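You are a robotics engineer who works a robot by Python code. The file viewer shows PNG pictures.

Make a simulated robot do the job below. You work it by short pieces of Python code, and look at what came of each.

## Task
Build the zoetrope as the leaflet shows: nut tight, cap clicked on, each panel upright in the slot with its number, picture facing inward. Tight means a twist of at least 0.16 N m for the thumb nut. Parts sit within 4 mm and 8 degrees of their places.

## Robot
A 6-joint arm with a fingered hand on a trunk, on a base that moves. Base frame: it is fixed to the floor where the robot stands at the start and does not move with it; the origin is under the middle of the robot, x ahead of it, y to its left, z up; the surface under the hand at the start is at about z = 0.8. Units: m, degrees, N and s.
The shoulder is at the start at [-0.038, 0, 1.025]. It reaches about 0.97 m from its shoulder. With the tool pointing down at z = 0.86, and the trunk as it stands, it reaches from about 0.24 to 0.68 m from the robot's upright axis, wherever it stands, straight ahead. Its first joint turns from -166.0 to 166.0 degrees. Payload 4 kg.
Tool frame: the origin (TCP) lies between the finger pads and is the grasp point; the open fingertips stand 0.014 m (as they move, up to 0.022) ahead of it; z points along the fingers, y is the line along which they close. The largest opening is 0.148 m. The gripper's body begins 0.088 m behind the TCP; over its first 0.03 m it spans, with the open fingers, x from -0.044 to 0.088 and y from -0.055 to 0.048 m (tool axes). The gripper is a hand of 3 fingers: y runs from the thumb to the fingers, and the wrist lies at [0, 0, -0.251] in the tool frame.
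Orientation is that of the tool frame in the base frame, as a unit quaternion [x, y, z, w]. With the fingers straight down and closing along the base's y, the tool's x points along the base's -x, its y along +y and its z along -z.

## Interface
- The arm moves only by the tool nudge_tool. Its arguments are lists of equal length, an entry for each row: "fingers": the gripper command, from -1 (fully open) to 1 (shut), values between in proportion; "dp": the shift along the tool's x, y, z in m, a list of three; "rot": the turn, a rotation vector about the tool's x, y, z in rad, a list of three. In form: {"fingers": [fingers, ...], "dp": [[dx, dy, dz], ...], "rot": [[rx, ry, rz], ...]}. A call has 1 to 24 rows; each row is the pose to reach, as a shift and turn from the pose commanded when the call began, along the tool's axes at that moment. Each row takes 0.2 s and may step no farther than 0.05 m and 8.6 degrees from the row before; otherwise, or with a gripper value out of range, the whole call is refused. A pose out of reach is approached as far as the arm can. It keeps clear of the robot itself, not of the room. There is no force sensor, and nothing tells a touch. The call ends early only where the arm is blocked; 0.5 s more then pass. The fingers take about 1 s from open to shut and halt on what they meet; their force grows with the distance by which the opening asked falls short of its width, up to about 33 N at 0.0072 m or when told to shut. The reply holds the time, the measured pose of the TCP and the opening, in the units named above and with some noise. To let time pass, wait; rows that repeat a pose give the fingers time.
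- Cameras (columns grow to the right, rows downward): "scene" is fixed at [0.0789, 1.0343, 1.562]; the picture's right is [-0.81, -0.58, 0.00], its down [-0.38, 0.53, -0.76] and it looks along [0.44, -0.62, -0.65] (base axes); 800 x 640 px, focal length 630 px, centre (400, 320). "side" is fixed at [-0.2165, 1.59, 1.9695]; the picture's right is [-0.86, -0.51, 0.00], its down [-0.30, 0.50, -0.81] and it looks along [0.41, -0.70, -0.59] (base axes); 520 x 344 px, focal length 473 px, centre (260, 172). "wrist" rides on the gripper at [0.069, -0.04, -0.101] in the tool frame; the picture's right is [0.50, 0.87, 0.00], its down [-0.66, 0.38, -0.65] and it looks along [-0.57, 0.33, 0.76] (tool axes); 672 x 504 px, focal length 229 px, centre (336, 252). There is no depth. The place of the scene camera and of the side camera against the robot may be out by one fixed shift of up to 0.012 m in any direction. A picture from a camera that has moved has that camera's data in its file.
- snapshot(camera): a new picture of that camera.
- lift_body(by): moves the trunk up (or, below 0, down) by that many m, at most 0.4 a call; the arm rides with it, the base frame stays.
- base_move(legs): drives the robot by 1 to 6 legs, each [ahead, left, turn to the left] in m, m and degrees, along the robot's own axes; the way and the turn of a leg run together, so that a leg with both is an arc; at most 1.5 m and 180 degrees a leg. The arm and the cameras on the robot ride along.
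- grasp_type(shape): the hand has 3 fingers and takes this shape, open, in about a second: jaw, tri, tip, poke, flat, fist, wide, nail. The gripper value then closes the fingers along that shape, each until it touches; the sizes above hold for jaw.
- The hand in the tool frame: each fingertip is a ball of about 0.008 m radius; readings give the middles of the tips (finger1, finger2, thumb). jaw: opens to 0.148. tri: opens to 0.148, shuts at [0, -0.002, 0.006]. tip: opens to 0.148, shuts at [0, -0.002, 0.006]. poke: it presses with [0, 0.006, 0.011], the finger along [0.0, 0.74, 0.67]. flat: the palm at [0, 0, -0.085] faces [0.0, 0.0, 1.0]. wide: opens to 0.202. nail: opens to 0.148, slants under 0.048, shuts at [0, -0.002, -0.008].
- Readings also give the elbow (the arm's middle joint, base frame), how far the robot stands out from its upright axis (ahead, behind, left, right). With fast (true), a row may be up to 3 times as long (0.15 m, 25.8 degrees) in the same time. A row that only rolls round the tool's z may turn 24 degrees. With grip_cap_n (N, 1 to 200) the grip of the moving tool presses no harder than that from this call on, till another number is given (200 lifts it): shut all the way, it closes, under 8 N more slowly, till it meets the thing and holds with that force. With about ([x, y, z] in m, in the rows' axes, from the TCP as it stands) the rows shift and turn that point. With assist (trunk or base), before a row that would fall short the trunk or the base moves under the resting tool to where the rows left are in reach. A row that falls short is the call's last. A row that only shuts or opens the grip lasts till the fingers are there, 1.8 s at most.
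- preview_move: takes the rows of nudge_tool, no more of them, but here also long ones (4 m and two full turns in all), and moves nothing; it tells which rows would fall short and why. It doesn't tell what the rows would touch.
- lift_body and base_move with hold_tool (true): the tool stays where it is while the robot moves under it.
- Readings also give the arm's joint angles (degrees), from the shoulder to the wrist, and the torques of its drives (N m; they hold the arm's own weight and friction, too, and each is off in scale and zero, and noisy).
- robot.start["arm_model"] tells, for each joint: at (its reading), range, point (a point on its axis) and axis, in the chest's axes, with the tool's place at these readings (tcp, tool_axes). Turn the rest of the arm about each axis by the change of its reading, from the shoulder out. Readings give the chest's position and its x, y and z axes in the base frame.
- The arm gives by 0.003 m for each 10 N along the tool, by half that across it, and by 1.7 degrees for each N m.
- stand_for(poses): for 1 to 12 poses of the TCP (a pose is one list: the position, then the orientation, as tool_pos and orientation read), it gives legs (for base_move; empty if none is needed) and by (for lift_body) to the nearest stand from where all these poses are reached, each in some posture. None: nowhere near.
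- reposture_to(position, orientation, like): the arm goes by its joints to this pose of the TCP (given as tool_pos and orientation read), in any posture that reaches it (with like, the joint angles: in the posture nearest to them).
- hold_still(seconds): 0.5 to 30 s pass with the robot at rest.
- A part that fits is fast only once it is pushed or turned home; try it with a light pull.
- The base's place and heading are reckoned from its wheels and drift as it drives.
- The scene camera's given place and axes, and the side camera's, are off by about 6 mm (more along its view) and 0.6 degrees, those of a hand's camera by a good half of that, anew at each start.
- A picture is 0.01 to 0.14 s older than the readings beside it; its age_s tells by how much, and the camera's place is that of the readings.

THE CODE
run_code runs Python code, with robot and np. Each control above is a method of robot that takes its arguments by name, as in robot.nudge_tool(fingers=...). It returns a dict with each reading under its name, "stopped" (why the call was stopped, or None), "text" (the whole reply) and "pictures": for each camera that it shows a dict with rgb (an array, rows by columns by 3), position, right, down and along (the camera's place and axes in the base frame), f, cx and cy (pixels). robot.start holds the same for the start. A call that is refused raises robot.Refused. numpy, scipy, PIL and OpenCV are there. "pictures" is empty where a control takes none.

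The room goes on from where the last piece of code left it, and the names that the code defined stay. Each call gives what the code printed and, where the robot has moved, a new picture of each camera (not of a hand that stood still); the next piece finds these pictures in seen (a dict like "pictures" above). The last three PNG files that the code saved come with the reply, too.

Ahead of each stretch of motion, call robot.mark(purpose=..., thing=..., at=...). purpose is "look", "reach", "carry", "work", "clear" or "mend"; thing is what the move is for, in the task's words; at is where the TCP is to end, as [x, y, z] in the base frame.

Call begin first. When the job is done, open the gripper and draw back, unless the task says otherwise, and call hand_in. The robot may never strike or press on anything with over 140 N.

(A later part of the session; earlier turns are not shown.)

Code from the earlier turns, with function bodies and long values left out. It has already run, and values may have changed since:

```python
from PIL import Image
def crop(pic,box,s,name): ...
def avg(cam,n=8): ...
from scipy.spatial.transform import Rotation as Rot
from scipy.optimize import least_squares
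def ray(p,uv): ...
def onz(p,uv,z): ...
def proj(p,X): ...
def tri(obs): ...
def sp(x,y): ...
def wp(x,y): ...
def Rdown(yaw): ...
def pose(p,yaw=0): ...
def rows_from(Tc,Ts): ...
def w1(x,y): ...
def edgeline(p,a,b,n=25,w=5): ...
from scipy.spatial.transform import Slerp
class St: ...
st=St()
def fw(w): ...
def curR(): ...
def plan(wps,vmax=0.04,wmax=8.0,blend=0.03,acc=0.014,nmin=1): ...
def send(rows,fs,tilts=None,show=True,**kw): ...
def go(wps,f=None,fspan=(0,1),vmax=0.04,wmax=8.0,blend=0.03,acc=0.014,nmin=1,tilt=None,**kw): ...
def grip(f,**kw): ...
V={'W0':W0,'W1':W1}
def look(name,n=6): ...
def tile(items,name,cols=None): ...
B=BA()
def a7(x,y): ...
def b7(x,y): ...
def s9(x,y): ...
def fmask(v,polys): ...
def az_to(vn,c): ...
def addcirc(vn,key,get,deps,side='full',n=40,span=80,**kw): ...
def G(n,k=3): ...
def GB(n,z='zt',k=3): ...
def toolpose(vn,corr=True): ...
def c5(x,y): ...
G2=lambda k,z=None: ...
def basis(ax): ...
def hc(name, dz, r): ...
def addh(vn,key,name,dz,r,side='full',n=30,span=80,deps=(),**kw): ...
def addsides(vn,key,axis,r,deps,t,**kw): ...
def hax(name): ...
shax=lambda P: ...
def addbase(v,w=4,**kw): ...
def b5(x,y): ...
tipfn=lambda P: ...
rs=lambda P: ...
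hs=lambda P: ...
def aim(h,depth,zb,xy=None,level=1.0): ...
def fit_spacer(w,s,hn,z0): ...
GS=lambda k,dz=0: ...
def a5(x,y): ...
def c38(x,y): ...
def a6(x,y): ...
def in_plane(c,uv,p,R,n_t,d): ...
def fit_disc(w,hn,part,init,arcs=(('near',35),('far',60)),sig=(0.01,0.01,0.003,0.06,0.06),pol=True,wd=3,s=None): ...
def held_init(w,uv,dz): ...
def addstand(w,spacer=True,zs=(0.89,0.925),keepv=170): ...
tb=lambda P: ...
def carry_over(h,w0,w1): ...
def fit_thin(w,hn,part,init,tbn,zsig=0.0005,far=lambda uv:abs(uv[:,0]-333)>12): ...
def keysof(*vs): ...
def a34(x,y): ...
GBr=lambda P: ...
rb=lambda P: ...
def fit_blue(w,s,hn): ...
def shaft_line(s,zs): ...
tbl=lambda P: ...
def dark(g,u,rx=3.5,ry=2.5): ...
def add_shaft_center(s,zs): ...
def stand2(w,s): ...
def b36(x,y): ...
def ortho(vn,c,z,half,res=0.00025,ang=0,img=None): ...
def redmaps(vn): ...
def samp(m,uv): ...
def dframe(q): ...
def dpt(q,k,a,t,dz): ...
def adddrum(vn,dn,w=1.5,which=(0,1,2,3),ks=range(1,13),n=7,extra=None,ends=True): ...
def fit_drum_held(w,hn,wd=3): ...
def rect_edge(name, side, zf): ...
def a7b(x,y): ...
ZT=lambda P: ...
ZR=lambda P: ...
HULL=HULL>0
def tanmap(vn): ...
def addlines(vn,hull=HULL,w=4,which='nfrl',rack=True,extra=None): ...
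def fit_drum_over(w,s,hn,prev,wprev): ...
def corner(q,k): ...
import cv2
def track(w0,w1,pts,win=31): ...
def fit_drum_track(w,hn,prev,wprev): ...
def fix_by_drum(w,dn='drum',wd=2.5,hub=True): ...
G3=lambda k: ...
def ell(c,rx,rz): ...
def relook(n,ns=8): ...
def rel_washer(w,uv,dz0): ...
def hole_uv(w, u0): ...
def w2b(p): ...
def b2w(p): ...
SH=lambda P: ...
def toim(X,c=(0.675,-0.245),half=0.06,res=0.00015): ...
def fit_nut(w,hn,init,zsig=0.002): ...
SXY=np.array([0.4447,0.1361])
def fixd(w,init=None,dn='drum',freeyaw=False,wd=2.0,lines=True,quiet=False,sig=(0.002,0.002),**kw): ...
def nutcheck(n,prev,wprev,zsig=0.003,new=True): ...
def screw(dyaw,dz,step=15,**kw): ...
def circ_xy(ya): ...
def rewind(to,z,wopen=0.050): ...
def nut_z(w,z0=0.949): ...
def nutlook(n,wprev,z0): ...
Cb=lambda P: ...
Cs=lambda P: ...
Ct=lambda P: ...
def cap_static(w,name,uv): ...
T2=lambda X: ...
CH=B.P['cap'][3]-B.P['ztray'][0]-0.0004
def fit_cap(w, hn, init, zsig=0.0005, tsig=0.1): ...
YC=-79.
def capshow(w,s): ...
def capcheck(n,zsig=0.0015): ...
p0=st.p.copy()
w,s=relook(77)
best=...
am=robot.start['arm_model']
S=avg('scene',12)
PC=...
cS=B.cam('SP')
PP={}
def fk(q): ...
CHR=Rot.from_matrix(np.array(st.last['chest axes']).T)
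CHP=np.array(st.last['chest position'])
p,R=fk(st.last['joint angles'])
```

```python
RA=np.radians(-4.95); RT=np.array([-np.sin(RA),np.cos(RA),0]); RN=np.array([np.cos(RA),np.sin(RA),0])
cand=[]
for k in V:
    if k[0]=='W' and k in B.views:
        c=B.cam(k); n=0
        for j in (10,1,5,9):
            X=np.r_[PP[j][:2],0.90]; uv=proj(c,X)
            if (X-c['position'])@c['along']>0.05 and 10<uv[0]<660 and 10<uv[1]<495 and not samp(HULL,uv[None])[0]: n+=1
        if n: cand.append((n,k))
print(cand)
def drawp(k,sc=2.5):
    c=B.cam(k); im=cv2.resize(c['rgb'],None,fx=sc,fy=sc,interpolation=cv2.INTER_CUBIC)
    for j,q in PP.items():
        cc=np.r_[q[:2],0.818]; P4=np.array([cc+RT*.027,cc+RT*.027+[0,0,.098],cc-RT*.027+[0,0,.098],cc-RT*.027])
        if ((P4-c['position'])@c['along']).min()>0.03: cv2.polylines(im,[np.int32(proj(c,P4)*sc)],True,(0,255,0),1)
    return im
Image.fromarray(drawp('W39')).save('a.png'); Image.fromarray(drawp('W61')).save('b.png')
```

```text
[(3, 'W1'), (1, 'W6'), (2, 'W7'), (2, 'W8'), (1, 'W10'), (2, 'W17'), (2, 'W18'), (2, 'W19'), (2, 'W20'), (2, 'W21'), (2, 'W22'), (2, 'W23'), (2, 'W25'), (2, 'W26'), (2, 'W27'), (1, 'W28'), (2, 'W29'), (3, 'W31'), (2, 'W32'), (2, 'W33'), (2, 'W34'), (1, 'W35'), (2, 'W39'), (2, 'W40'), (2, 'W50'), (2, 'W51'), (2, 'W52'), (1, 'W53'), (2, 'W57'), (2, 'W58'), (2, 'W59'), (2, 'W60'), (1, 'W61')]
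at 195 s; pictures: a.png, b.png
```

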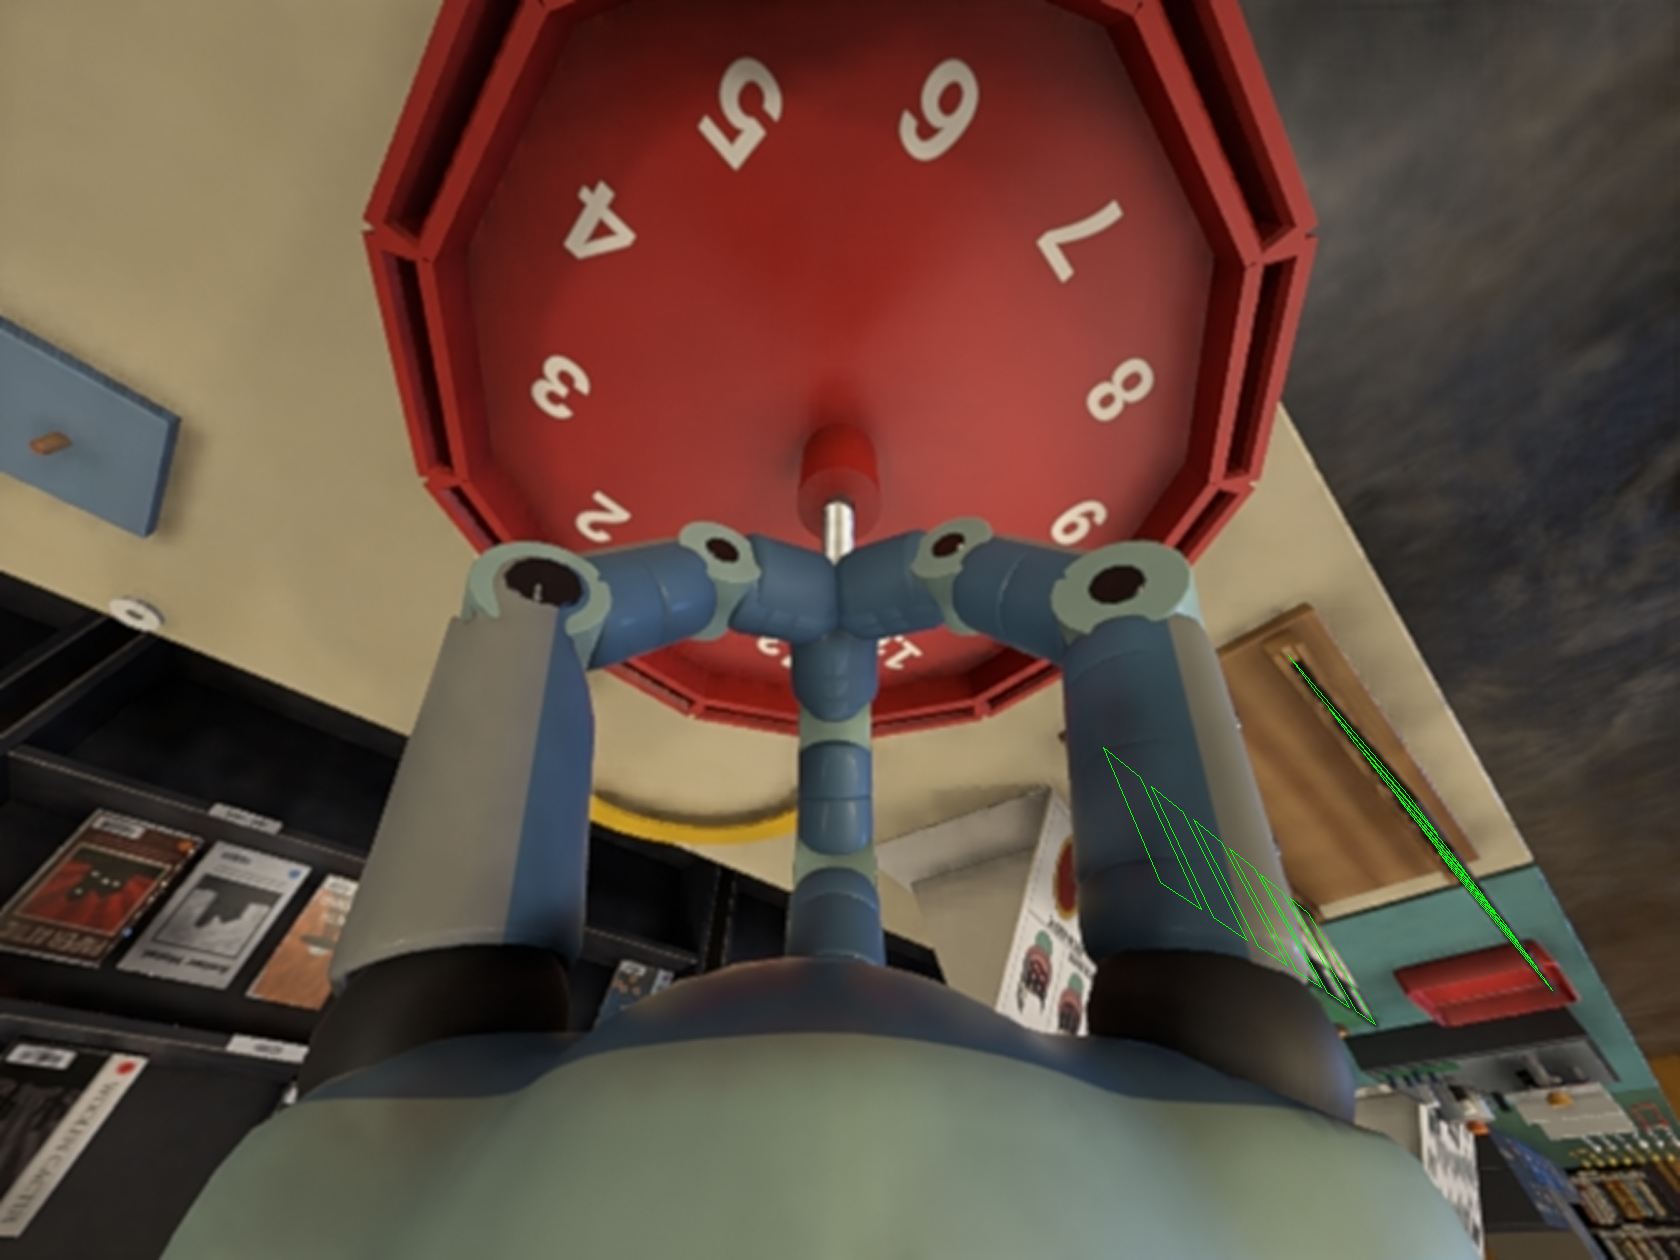

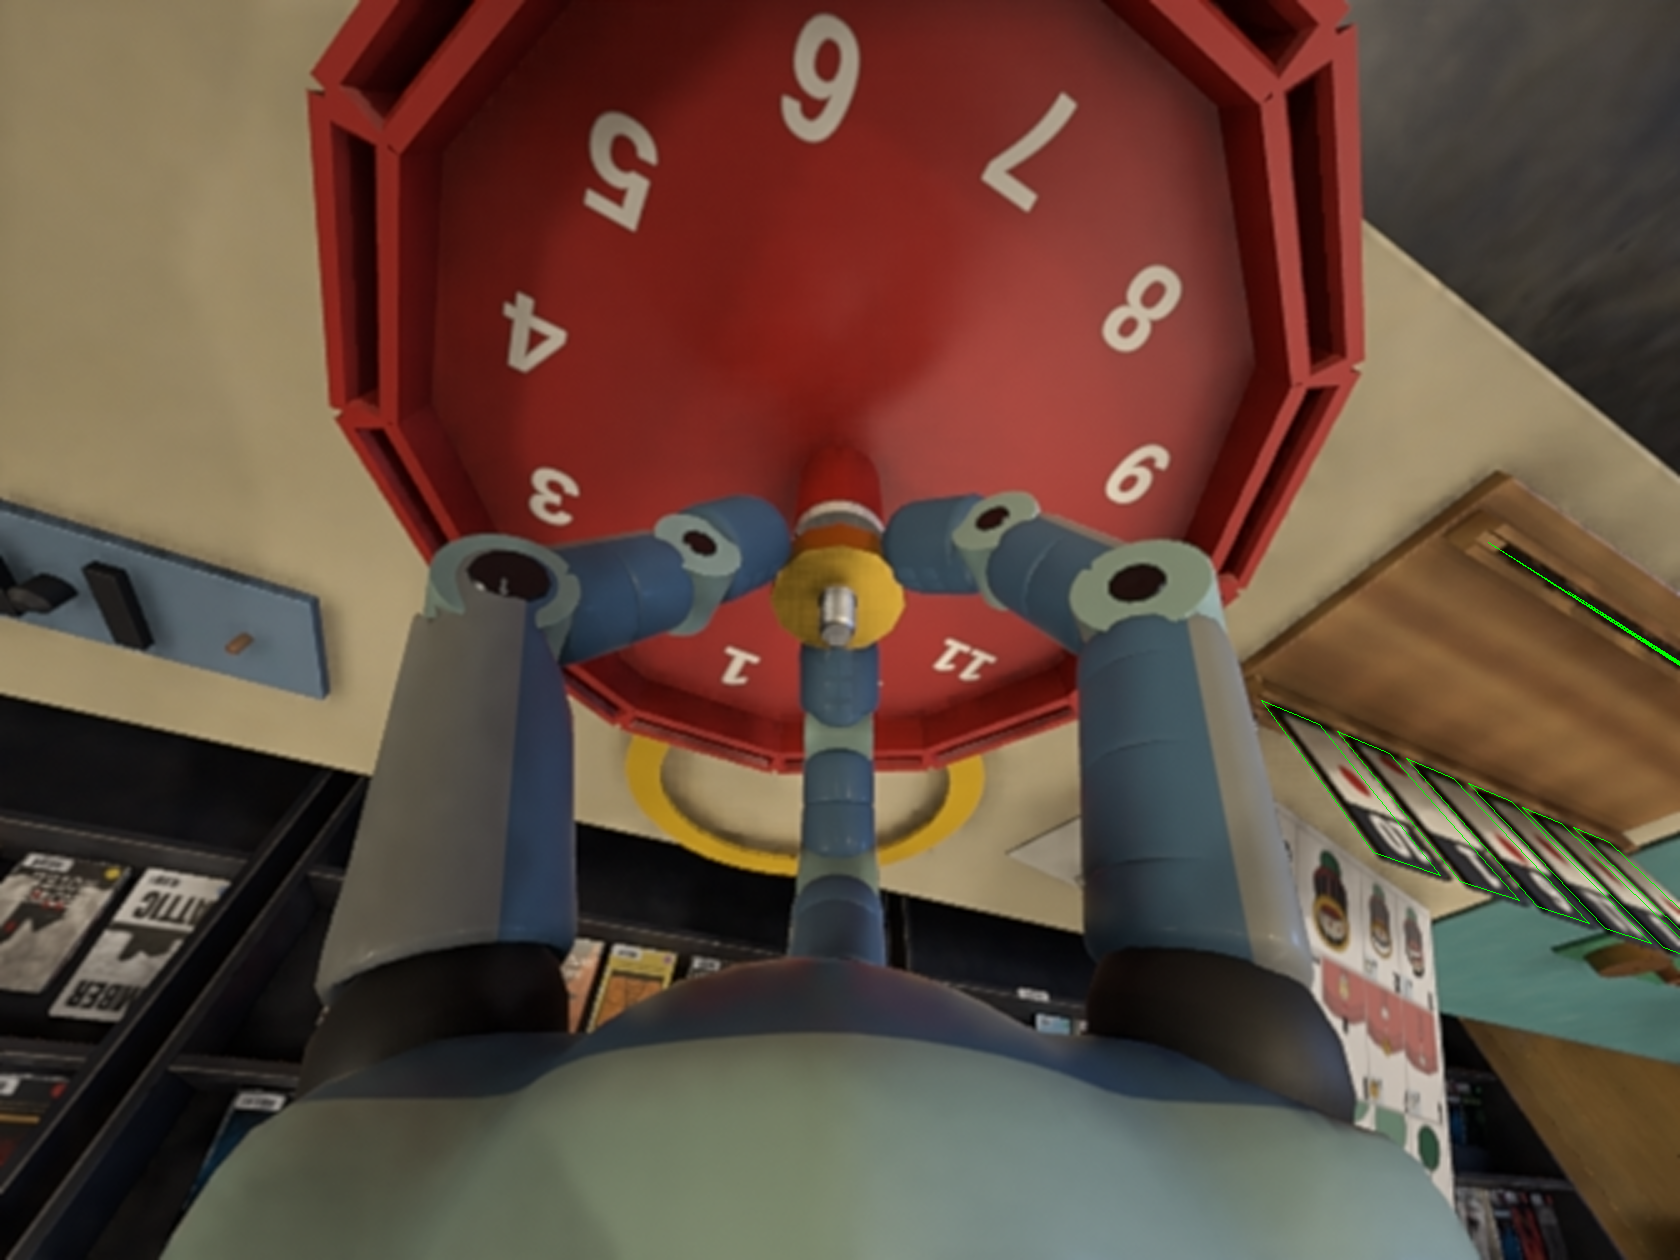

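```python
JI=[0,1,3,4,5,6]
def ik(p,R,chp,chr_,q0=None):
    pl=chr_.inv().apply(np.array(p)-chp); Rl=chr_.inv()*R
    az=np.degrees(np.arctan2(pl[1],pl[0]-0.03))
    q=np.array([-az,10,0,95,0,60,0.]) if q0 is None else np.array(q0,float)
    def f(x):
        qq=q.copy(); qq[JI]=x; a,b=fk(qq); return np.r_[(a-pl)*10,(b*Rl.inv()).as_rotvec()]
    if q0 is None:
        a,b=fk(q); q[6]=np.degrees((b.inv()*Rl).as_rotvec()[2])
    r=least_squares(f,q[JI]); q[JI]=r.x; q[6]=(q[6]+180)%360-180; return q,np.linalg.norm(r.fun)
DC=np.array([0.4447,0.1361]); DY=np.degrees(B.P['drum'][5])
def survey(bx,by,hd,dz=0):
    Rh=Rot.from_euler('z',hd-0.2,degrees=True); chp=np.array([bx,by,0])+Rh.apply([-0.068,-0.002,1.0304+dz]); cr=Rh*CHR
    for k in range(1,13):
        a,e1=ik([*PP[k][:2],0.902],Rdown(-95),chp,cr); ph=DY-30*k
        ps=np.r_[DC+0.1152*np.array([np.cos(np.radians(ph)),np.sin(np.radians(ph))]),1.0]
        b,e2=ik(ps,Rdown(ph-90),chp,cr); c,e3=ik(ps+[0,0,0.12],Rdown(ph-90),chp,cr)
        print(k,np.round(a[JI]),'|',round(ph),np.round(b[JI]),'|',np.round(c[JI]),round(max(e1,e2,e3),3))
    print('ring',[ (np.round(q[JI]),round(e,3)) for q,e in (ik([0.725,0.214,z],Rdown(0),chp,cr) for z in (0.815,1.03))])
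survey(0.16,0.42,0)
```

```text
1 [-18.   9. 115.  -5.  46.  25.] | -7 [ 37.  17.  87.   7.  68. -32.] | [ 39.  14.  71.   7.  87. -32.] 0.0
2 [-37.   1. 129. -10.  42.  49.] | -37 [44. 20. 83.  8. 69. -9.] | [46. 18. 66.  8. 88. -8.] 0.0
3 [-40.  25.  91.  -8.  56.  49.] | -67 [51. 19. 85.  9. 69. 14.] | [53. 17. 69.  9. 87. 15.] 0.0
4 [-56.  23.  97. -11.  54.  67.] | -97 [57. 15. 93. 10. 66. 37.] | [59. 12. 77.  9. 85. 38.] 0.0
5 [-14. -10. 140.  -4.  39.  22.] | -127 [ 61.   9. 104.  11.  63.  62.] | [64.  5. 88. 10. 82. 62.] 0.0
6 [-26.  13. 109.  -6.  48.  35.] | -157 [ 62.   0. 115.  11.  60.  90.] | [ 66.  -4. 100.  10.  80.  90.] 0.0
7 [-45.   8. 120. -11.  45.  58.] | -187 [ 59.  -8. 124.  11.  59. 123.] | [ 62. -13. 108.  10.  80. 123.] 0.0
8 [-45.  33.  78.  -9.  62.  53.] | -217 [ 49. -13. 128.  10.  59. 164.] | [ 53. -18. 112.   9.  80. 163.] 0.0
9 [-27.  -5. 136.  -8.  40.  37.] | -247 [  37.  -12.  125.    8.   59. -154.] | [  40.  -17.  110.    7.   79. -154.] 0.0
10 [ -8.   6. 119.  -2.  44.  14.] | -277 [  30.   -6.  117.    6.   59. -116.] | [  32.  -11.  102.    6.   79. -116.] 0.0
11 [-34.  18. 101.  -8.  52.  43.] | -307 [ 29.   2. 107.   6.  62. -84.] | [ 31.  -2.  92.   6.  81. -84.] 0.0
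12 [-51.  15. 110. -11.  49.  63.] | -337 [ 32.  10.  96.   6.  65. -57.] | [ 34.   7.  80.   6.  84. -57.] 0.0
ring [(array([  19.,   43.,   68.,    4.,   58., -111.]), np.float64(0.0)), (array([  21.,   34.,   49.,    4.,   86., -110.]), np.float64(0.0))]
at 195 s; pictures: none, as the robot has not moved
```

```python
bx,by,hd=st.last['robot x, y, heading']; leg=np.array([0.135-bx,0.42-by]); print(leg)
hov=np.r_[PP[1][:2]-leg,0.985]
robot.mark(purpose='clear',thing='cap',at=[float(v) for v in hov])
rows=plan([([st.p[0],st.p[1],1.005],-80),(hov,-95)],0.035,8,0.025,0.008)
rows=np.vstack([np.r_[st.p,st.yaw],rows]); n=len(rows)
sl=Slerp([0,1],Rot.concatenate([st.tilt,Rot.identity()]))
send(rows,[fw(0.045)]*n,tilts=[sl(i/(n-1)) for i in range(n)],grip_cap_n=4)
w,s=relook(78); pre=dict(st.last); pre_cmd=st.p.copy()
robot.mark(purpose='reach',thing='panel 1',at=[float(PP[1][0]),float(PP[1][1]),0.985])
lg=Rot.from_euler('z',-hd,degrees=True).apply(np.r_[leg,0])
r=robot.base_move(legs=[[float(lg[0]),float(lg[1]),0.0]]); st.last=r; print(r['text'])
```

```text
[-0.0505  0.4772]
t 198.5 cmd [0.5862 0.0623 0.985 ] yaw -95.0 err mm [-1.7 -0.9 -0.9] deg [ 0.49 -0.02  0.22] w 0.0443 stop None
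t: 203.3
tool_pos: [0.533, 0.5321, 0.9835]
orientation: [0.736, 0.677, 0.003, -0.002]
width: 0.0443
shape: jaw
fingertips: [[0.026, 0.0154, 0.0066], [-0.0259, 0.0151, 0.0055], [-0.0003, -0.0294, 0.0059]]
joint angles: [-16.6, 4.8, 0.0, 105.0, -3.2, 59.6, 23.0]
joint torques: [-0.85, -20.42, 0.29, -6.75, -0.05, 0.04, -0.04]
elbow: [0.228, 0.4306, 1.3764]
trunk travel left (down, up): [-0.175, 0.142]
robot x, y, heading: [0.1359, 0.413, 0.0]
stands out: [0.452, 0.313, 0.335, 0.26]
chest position: [0.0654, 0.4121, 1.0309]
chest axes: [[0.9823, 0.0041, -0.1873], [-0.0042, 1.0, 0.0001], [0.1873, 0.0007, 0.9823]]
at 203 s; pictures: scene, wrist, side
```

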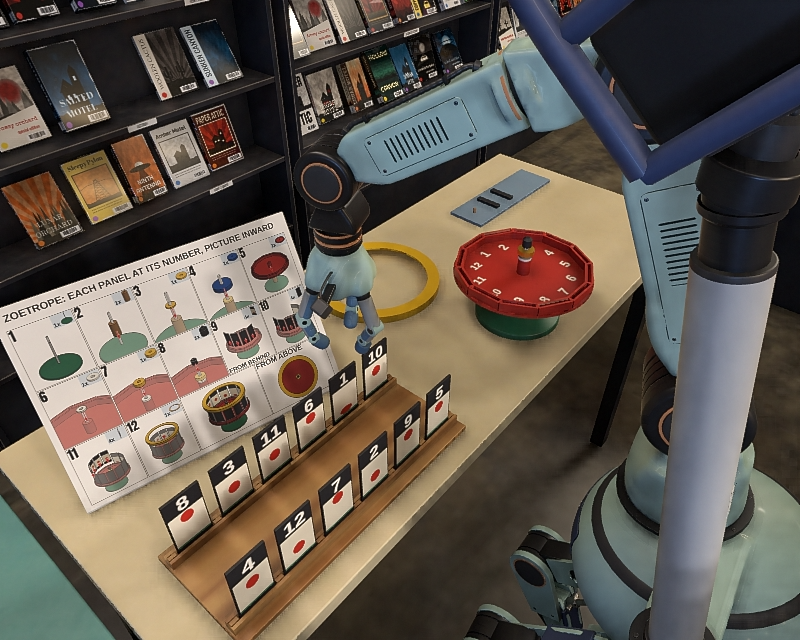

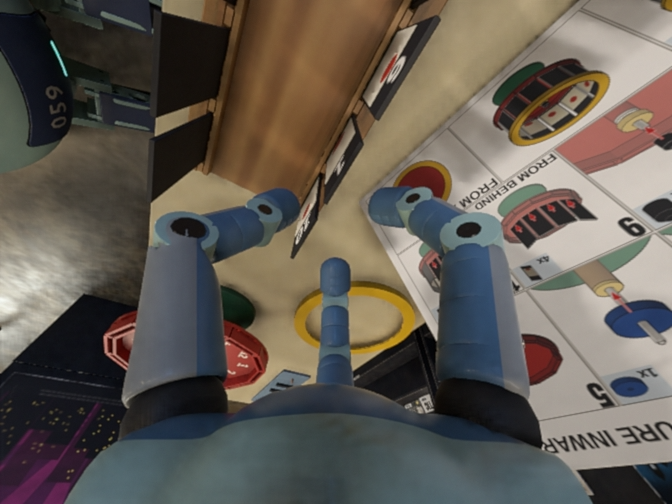

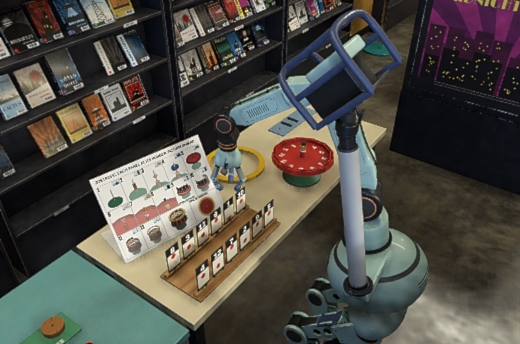

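```python
st.p=np.array([0.5343,0.5337,0.985]); st.yaw=-94.95; GRP='g2'; B.add('g2',[0,0,0],[0.01,0.01,0.01])
w,s=relook(79); look('W79',16); B.view('W79',V['W79'],'mw',GRP,noise=(0.0006,0.0015))
im=drawp(w,5); Image.fromarray(im).crop((600,0,2400,1400)).save('a.png')
im=np.clip((V[w]['f32']/255)**0.6*255*1.2,0,255).astype(np.uint8); crop(im,(270,0,460,270),6,'b.png')
```

```text
at 203 s; pictures: a.png, b.png
```

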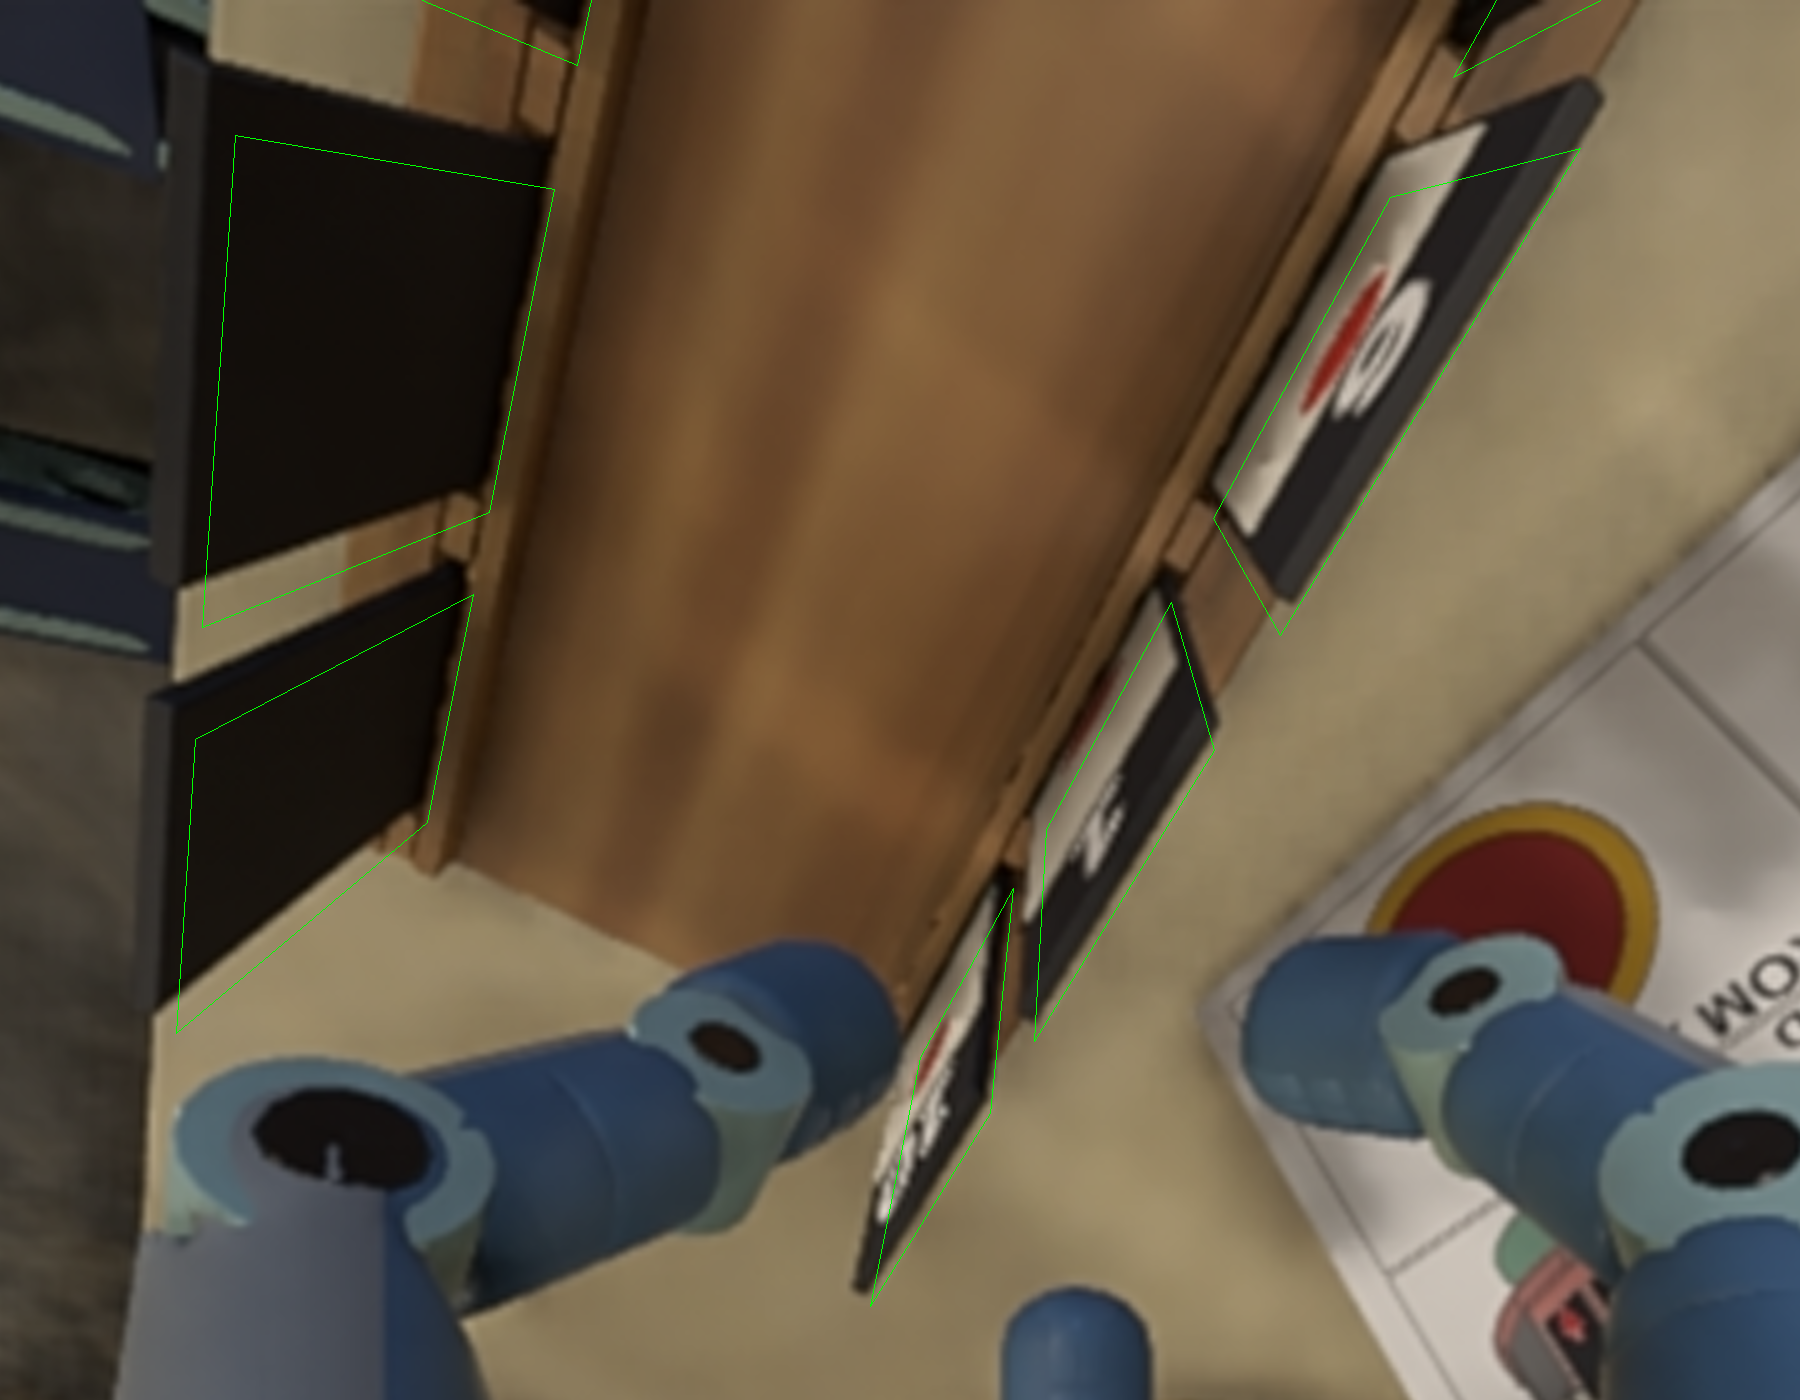

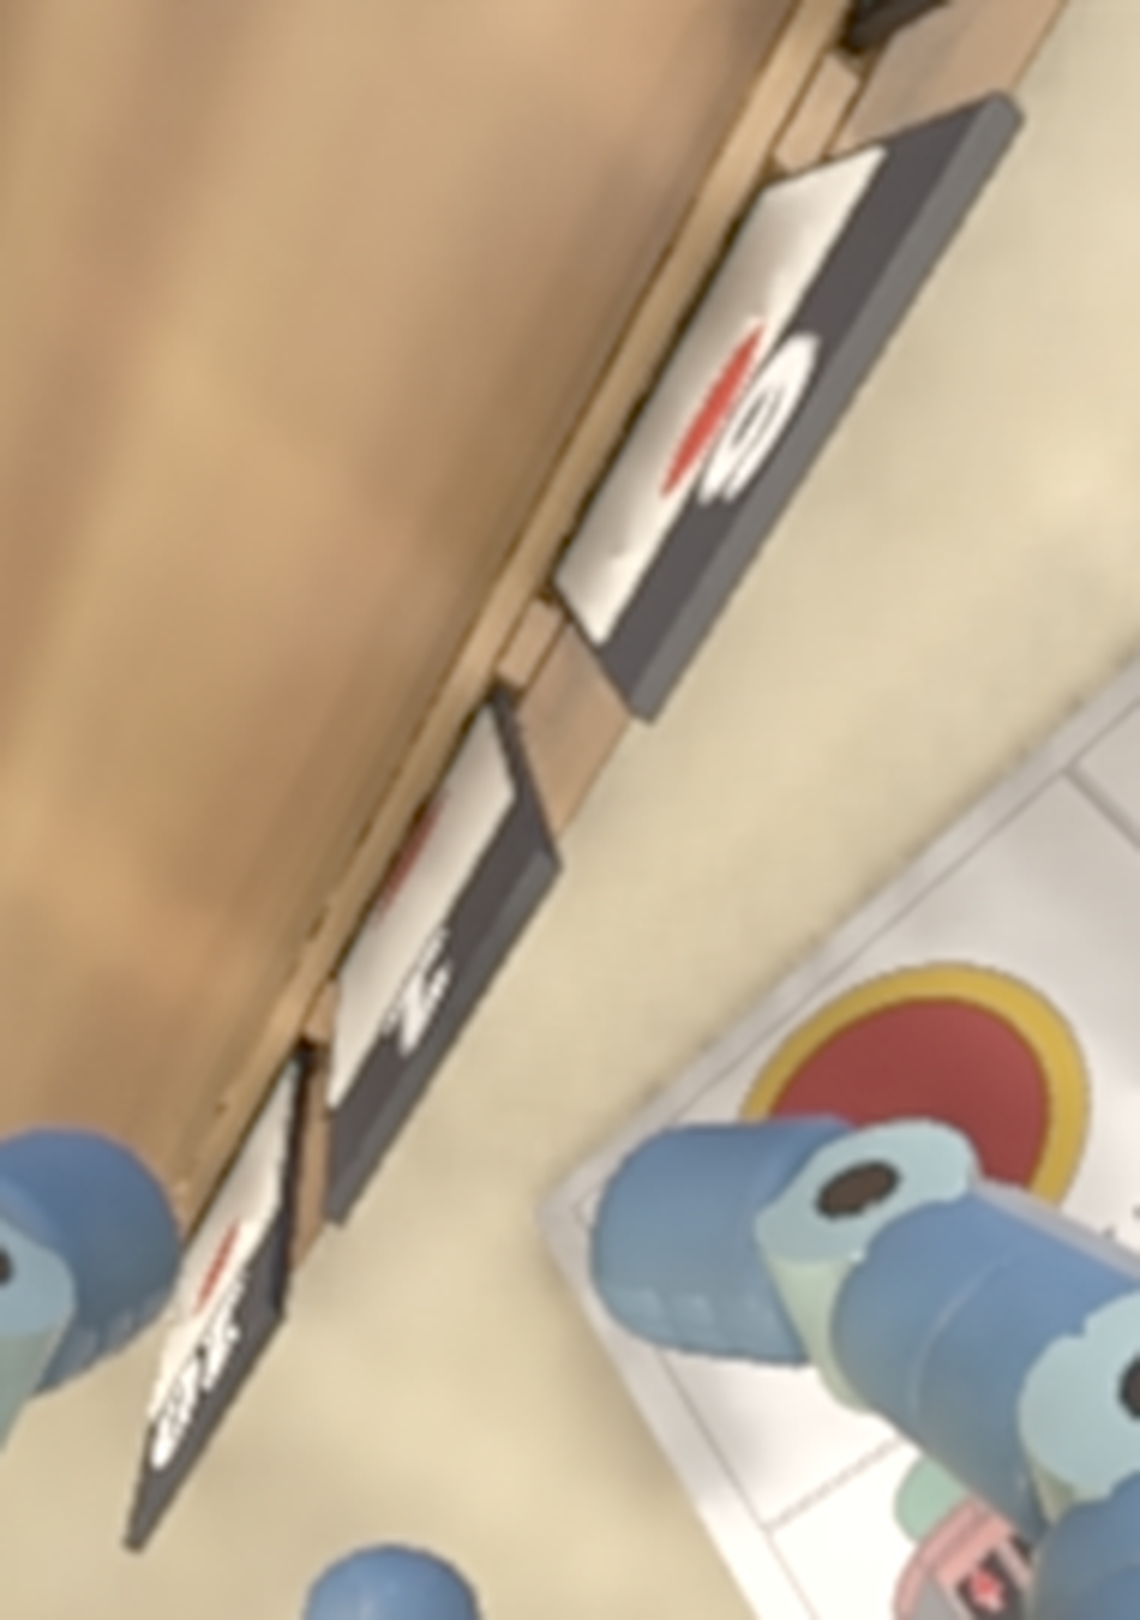

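```python
B.add('pd',[0.027,0.002,0.030,0.108],[0.003,0.001,0.005,0.005])   # half width, half thickness, header, height
def pframe(q):
    # q: top centre xyz, azimuth of the picture's normal, lean (top toward the picture side), roll (top toward +u)
    c,s_=np.cos(q[3]),np.sin(q[3]); n0=np.array([c,s_,0.]); u0=np.array([-s_,c,0.])
    v=np.array([0,0,1.])+q[4]*n0+q[5]*u0; v/=np.linalg.norm(v)
    u=u0-v*(u0@v); u/=np.linalg.norm(u); return q[:3],u,np.cross(u,v),v
def ppt(q,a,b,d):
    o,u,n,v=pframe(q); a,b,d=np.broadcast_arrays(np.asarray(a,float),np.asarray(b,float),np.asarray(d,float))
    return o+a[...,None]*u+b[...,None]*n-d[...,None]*v
def hidden(cp,X,others,pd):
    h=np.zeros(len(X),bool)
    for q in others:
        o,u,n,v=pframe(q); dn=(X-cp)@n; s_=((o-cp)@n)/np.where(abs(dn)<1e-9,1e-9,dn); Y=cp+s_[:,None]*(X-cp)-o
        h|=(s_>0)&(abs(Y@u)<pd[0]+0.004)&(Y@v<0.004)&(Y@v>-pd[3])
    return h
def addpanel(vn,name,w=2.0,dmax=0.094,others=(),keep=None,ming=5,bottom=False,sig=0.5):
    q=B.P[name]; pd=B.P['pd']; cam=B.cam(vn); o,u,n,v=pframe(q); rel=cam['position']-o
    fs=1 if rel@n>0 else -1; E=[]
    E.append(('top',lambda P,t,b=-fs:ppt(P[name],t,b*P['pd'][1],0),np.linspace(-.024,.024,13),v))
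    for sg in (1,-1):
        vis=sg*(rel@u)>pd[0]
        dm=dmax if (vis or fs<0) else pd[2]-0.003
        E.append(('s%d'%sg,lambda P,t,sg=sg,b=(-fs if vis else fs):ppt(P[name],sg*P['pd'][0],b*P['pd'][1],t),np.linspace(0.003,dm,14 if dm>0.04 else 7),sg*u))
        if fs>0 and not vis: E.append(('w%d'%sg,lambda P,t,sg=sg:ppt(P[name],sg*(P['pd'][0]-P['pb'][0]),P['pd'][1],t),np.linspace(pd[2]+0.005,0.085,10),-sg*u))
        if fs>0 and vis: E.append(('v%d'%sg,lambda P,t,sg=sg:ppt(P[name],sg*(P['pd'][0]-P['pb'][1]),P['pd'][1],t),np.linspace(pd[2]+0.005,0.085,10),-sg*u))
        E.append(('e%d'%sg,lambda P,t,sg=sg:ppt(P[name],sg*P['pd'][0],t,0),np.array([-0.0003,0.0003]),sg*u) if not vis else None)
    if fs>0: E.append(('hd',lambda P,t:ppt(P[name],t,P['pd'][1],P['pd'][2]),np.r_[np.linspace(-.023,-.015,5),np.linspace(.015,.023,5)],-v))
    kk=[]
    for e in E:
        if e is None: continue
        key,f,t,out=e; X=f(B.P,t)
        ok=((X-cam['position'])@cam['along']>0.03)&~hidden(cam['position'],X,others,pd)
        if not ok.any(): continue
        t=t[ok]; X=X[ok]; m=len(t)//2; u0=proj(cam,X[m]); d=proj(cam,f(B.P,t[m:m+1]+1e-4)[0])-u0
        # the brighter side: away from the panel's middle for outlines, into the picture for its borders
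        ref=u0-proj(cam,ppt(q,0,0,0.02)) if key[0] in 'tse' else proj(cam,X[m]+out*1e-3)-u0
        sgn=np.sign(np.array([d[1],-d[0]])@ref)
        B.curve(vn,name+key,f,[name,'pd','pb'],t,w=w,pol=sgn*np.array([1,.8,.7]),ming=ming,keep=keep,sig=sig); kk.append((vn,name+key))
    return kk
B.add('pb',[0.0005,0.0005],[0.001,0.001])
for k,q in PP.items(): B.add('p%d'%k,[q[0]+0.002,q[1],0.916,RA+np.pi,0,0],[0.008,0.008,0.004,0.01,0.02,0.005])
oth=lambda k:[B.P['p%d'%j] for j in PP if j!=k]
def nofing(vn,grow=5):
    a=V[vn]['f32']; m=((a[...,2]>a[...,0]*1.12+4)&(a[...,2]>38))|((a[...,1]>a[...,0]*1.08+3)&(a[...,1]>60))
    m=cv2.morphologyEx(m.astype(np.uint8),cv2.MORPH_OPEN,np.ones((3,3),np.uint8)); m=cv2.dilate(m,np.ones((grow,grow),np.uint8))>0
    return lambda uv:~samp(m,uv)
# first the base's landing from hand-picked corners
for k,uv,a,b in ((6,(270+1022/6,113/6),-1,-1),(6,(270+652/6,722/6),1,-1),(1,(270+562/6,863/6),-1,-1),(1,(270+343/6,1226/6),1,-1),(10,(270+140/6,1553/6),1,-1),(9,((600+208)/5,62/5),-1,-1),(9,((600+178)/5,590/5),1,-1),(5,((600+157)/5,1017/5),1,-1)):
    B.point(w,'c%d_%d'%(k,a),uv,1.0,fn=lambda P,k=k,a=a,b=b:ppt(P['p%d'%k],a*P['pd'][0],b*P['pd'][1],0)[None],deps=['p%d'%k,'pd'])
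B.solve(['g2','n_'+w],keysof(w),it=20); B.report(['g2','n_'+w],keysof(w))
for k in keysof(w): del B.obs[k]
```

```text
g2 [ 7.12 -4.53  3.69] +- [1.3  0.67 2.81]
n_W79 [ 0.03 -0.02 -0.99 -0.01 -0.64  0.15] +- [0.6  0.6  0.39 1.48 1.47 1.48]
W79/c6_-1:2|0.45  W79/c6_1:2|0.76  W79/c1_-1:2|0.21  W79/c1_1:2|0.31  W79/c10_1:2|0.17  W79/c9_-1:2|1.16  W79/c9_1:2|0.64  W79/c5_1:2|0.69
at 203 s; pictures: none, as the robot has not moved
```

```python
kf=nofing(w); V['SP2']=V[s]; B.view('SP2',V[s],'ms',noise=None)
def refit_rack(ws=(3,2,1.5)):
    for ww in ws:
        kk=[]
        for k in PP: kk+=addpanel('SP','p%d'%k,w=min(ww,1.5),others=oth(k),sig=0.6)
        for k in (1,6,10,9,5): kk+=addpanel(w,'p%d'%k,w=ww,others=oth(k),keep=kf)
        for vn in ('W61','W50','W52'):
            for k in (10,1,6): kk+=addpanel(vn,'p%d'%k,w=1.5,others=oth(k),keep=nofing(vn),sig=1.0)
        B.solve(['g2','n_'+w,'pd','pb']+['p%d'%k for k in PP],kk+keysof(w),it=4)
    return kk
adddrum(w,'drum',w=2.5,which=(3,),ends=False); 
Gr=lambda k,dz=0:(lambda P:(P['ring'][0],P['ring'][1],P['ring'][2]+dz,P['ring'][k]))
addcirc(w,'ring_of',Gr(3),['ring'],'far',n=30,w=2.5,keep=kf); addcirc(w,'ring_in',Gr(4),['ring'],'near',n=30,w=2.5,keep=kf)
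kk=refit_rack(); B.report(['g2','n_'+w,'pd','pb']+['p%d'%k for k in PP],keysof(w))
Image.fromarray(B.draw(w,np.array((90,0,460,400)),4)).save('a.png'); Image.fromarray(B.draw('SP',np.array((150,325,475,640)),4.5)).save('b.png')
```

```text
g2 [ 3.1  -2.94  2.31] +- [0.87 0.63 1.58]
n_W79 [ 0.01 -0.01 -0.95 -0.71 -0.33  0.08] +- [0.6  0.6  0.27 0.7  0.95 1.48]
pd [ 26.74   1.64  31.4  108.  ] +- [0.06 0.04 0.23 4.99]
pb [1.27 1.69] +- [0.1  0.11]
p8 [ 559.75  819.82  915.49 3055.29    2.2    -0.71] +- [ 1.82  0.81  2.46  7.21 10.17  3.77]
p3 [ 553.32  750.08  916.06 3055.44    2.59   -0.3 ] +- [1.92 1.14 2.65 7.08 9.45 4.12]
p11 [ 547.32  680.07  916.17 3056.92    1.51    0.07] +- [2.02 1.52 2.84 7.08 9.02 4.37]
p6 [ 540.52  610.98  918.14 3057.94   -3.69   -0.34] +- [0.16 0.15 0.37 2.4  2.63 1.71]
p1 [ 534.43  541.27  918.26 3054.37   -0.31   -1.52] +- [0.13 0.19 0.3  2.5  2.71 3.06]
p10 [ 528.42  471.67  918.39 3052.89   -1.49   -0.09] +- [0.12 0.23 0.22 2.33 2.32 3.87]
p4 [ 434.02  831.17  917.3  3054.85   -3.44    0.55] +- [1.38 0.79 2.52 6.47 8.48 3.87]
p12 [ 428.23  761.15  916.74 3054.48   -2.19    0.33] +- [1.48 1.15 2.75 6.3  7.78 4.24]
p7 [ 422.27  691.26  916.63 3054.47   -2.06   -0.36] +- [1.54 1.53 2.93 6.13 7.19 4.46]
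p2 [ 416.66  620.9   915.68 3056.37   -0.69    0.21] +- [1.58 1.93 3.06 5.99 6.91 4.62]
p9 [ 409.69  551.93  917.46 3056.63    0.77   -2.16] +- [0.15 0.18 0.3  3.46 2.85 2.18]
p5 [ 403.57  481.86  917.61 3052.02    3.53    0.65] +- [0.14 0.21 0.29 2.38 2.36 3.11]
W79/d3:31|0.38  W79/ring_of:19|0.22  W79/ring_in:24|0.11  W79/p1top:13|0.07  W79/p1s1:7|0.12  W79/p1w1:10|0.29  W79/p1e1:2|0.10  W79/p1s-1:13|0.04  W79/p1v-1:10|0.06  W79/p1hd:10|0.09  W79/p6top:13|0.10  W79/p6s1:7|0.06  W79/p6w1:10|0.04  W79/p6e1:2|0.14  W79/p6s-1:7|0.05  W79/p6w-1:10|0.06  W79/p6e-1:2|0.53  W79/p6hd:10|0.08  W79/p10top:13|0.07  W79/p10s1:7|0.19  W79/p10w1:8|0.33  W79/p10e1:2|0.26  W79/p10s-1:13|0.11  W79/p10v-1:10|0.15  W79/p10hd:10|0.12  W79/p9top:3|0.13  W79/p9s1:13|0.03  W79/p9e1:0|0.00  W79/p9s-1:13|0.09  W79/p5top:11|0.08  W79/p5s1:14|0.07  W79/p5e1:0|0.00  W79/p5s-1:14|0.09
at 203 s; pictures: a.png, b.png
```

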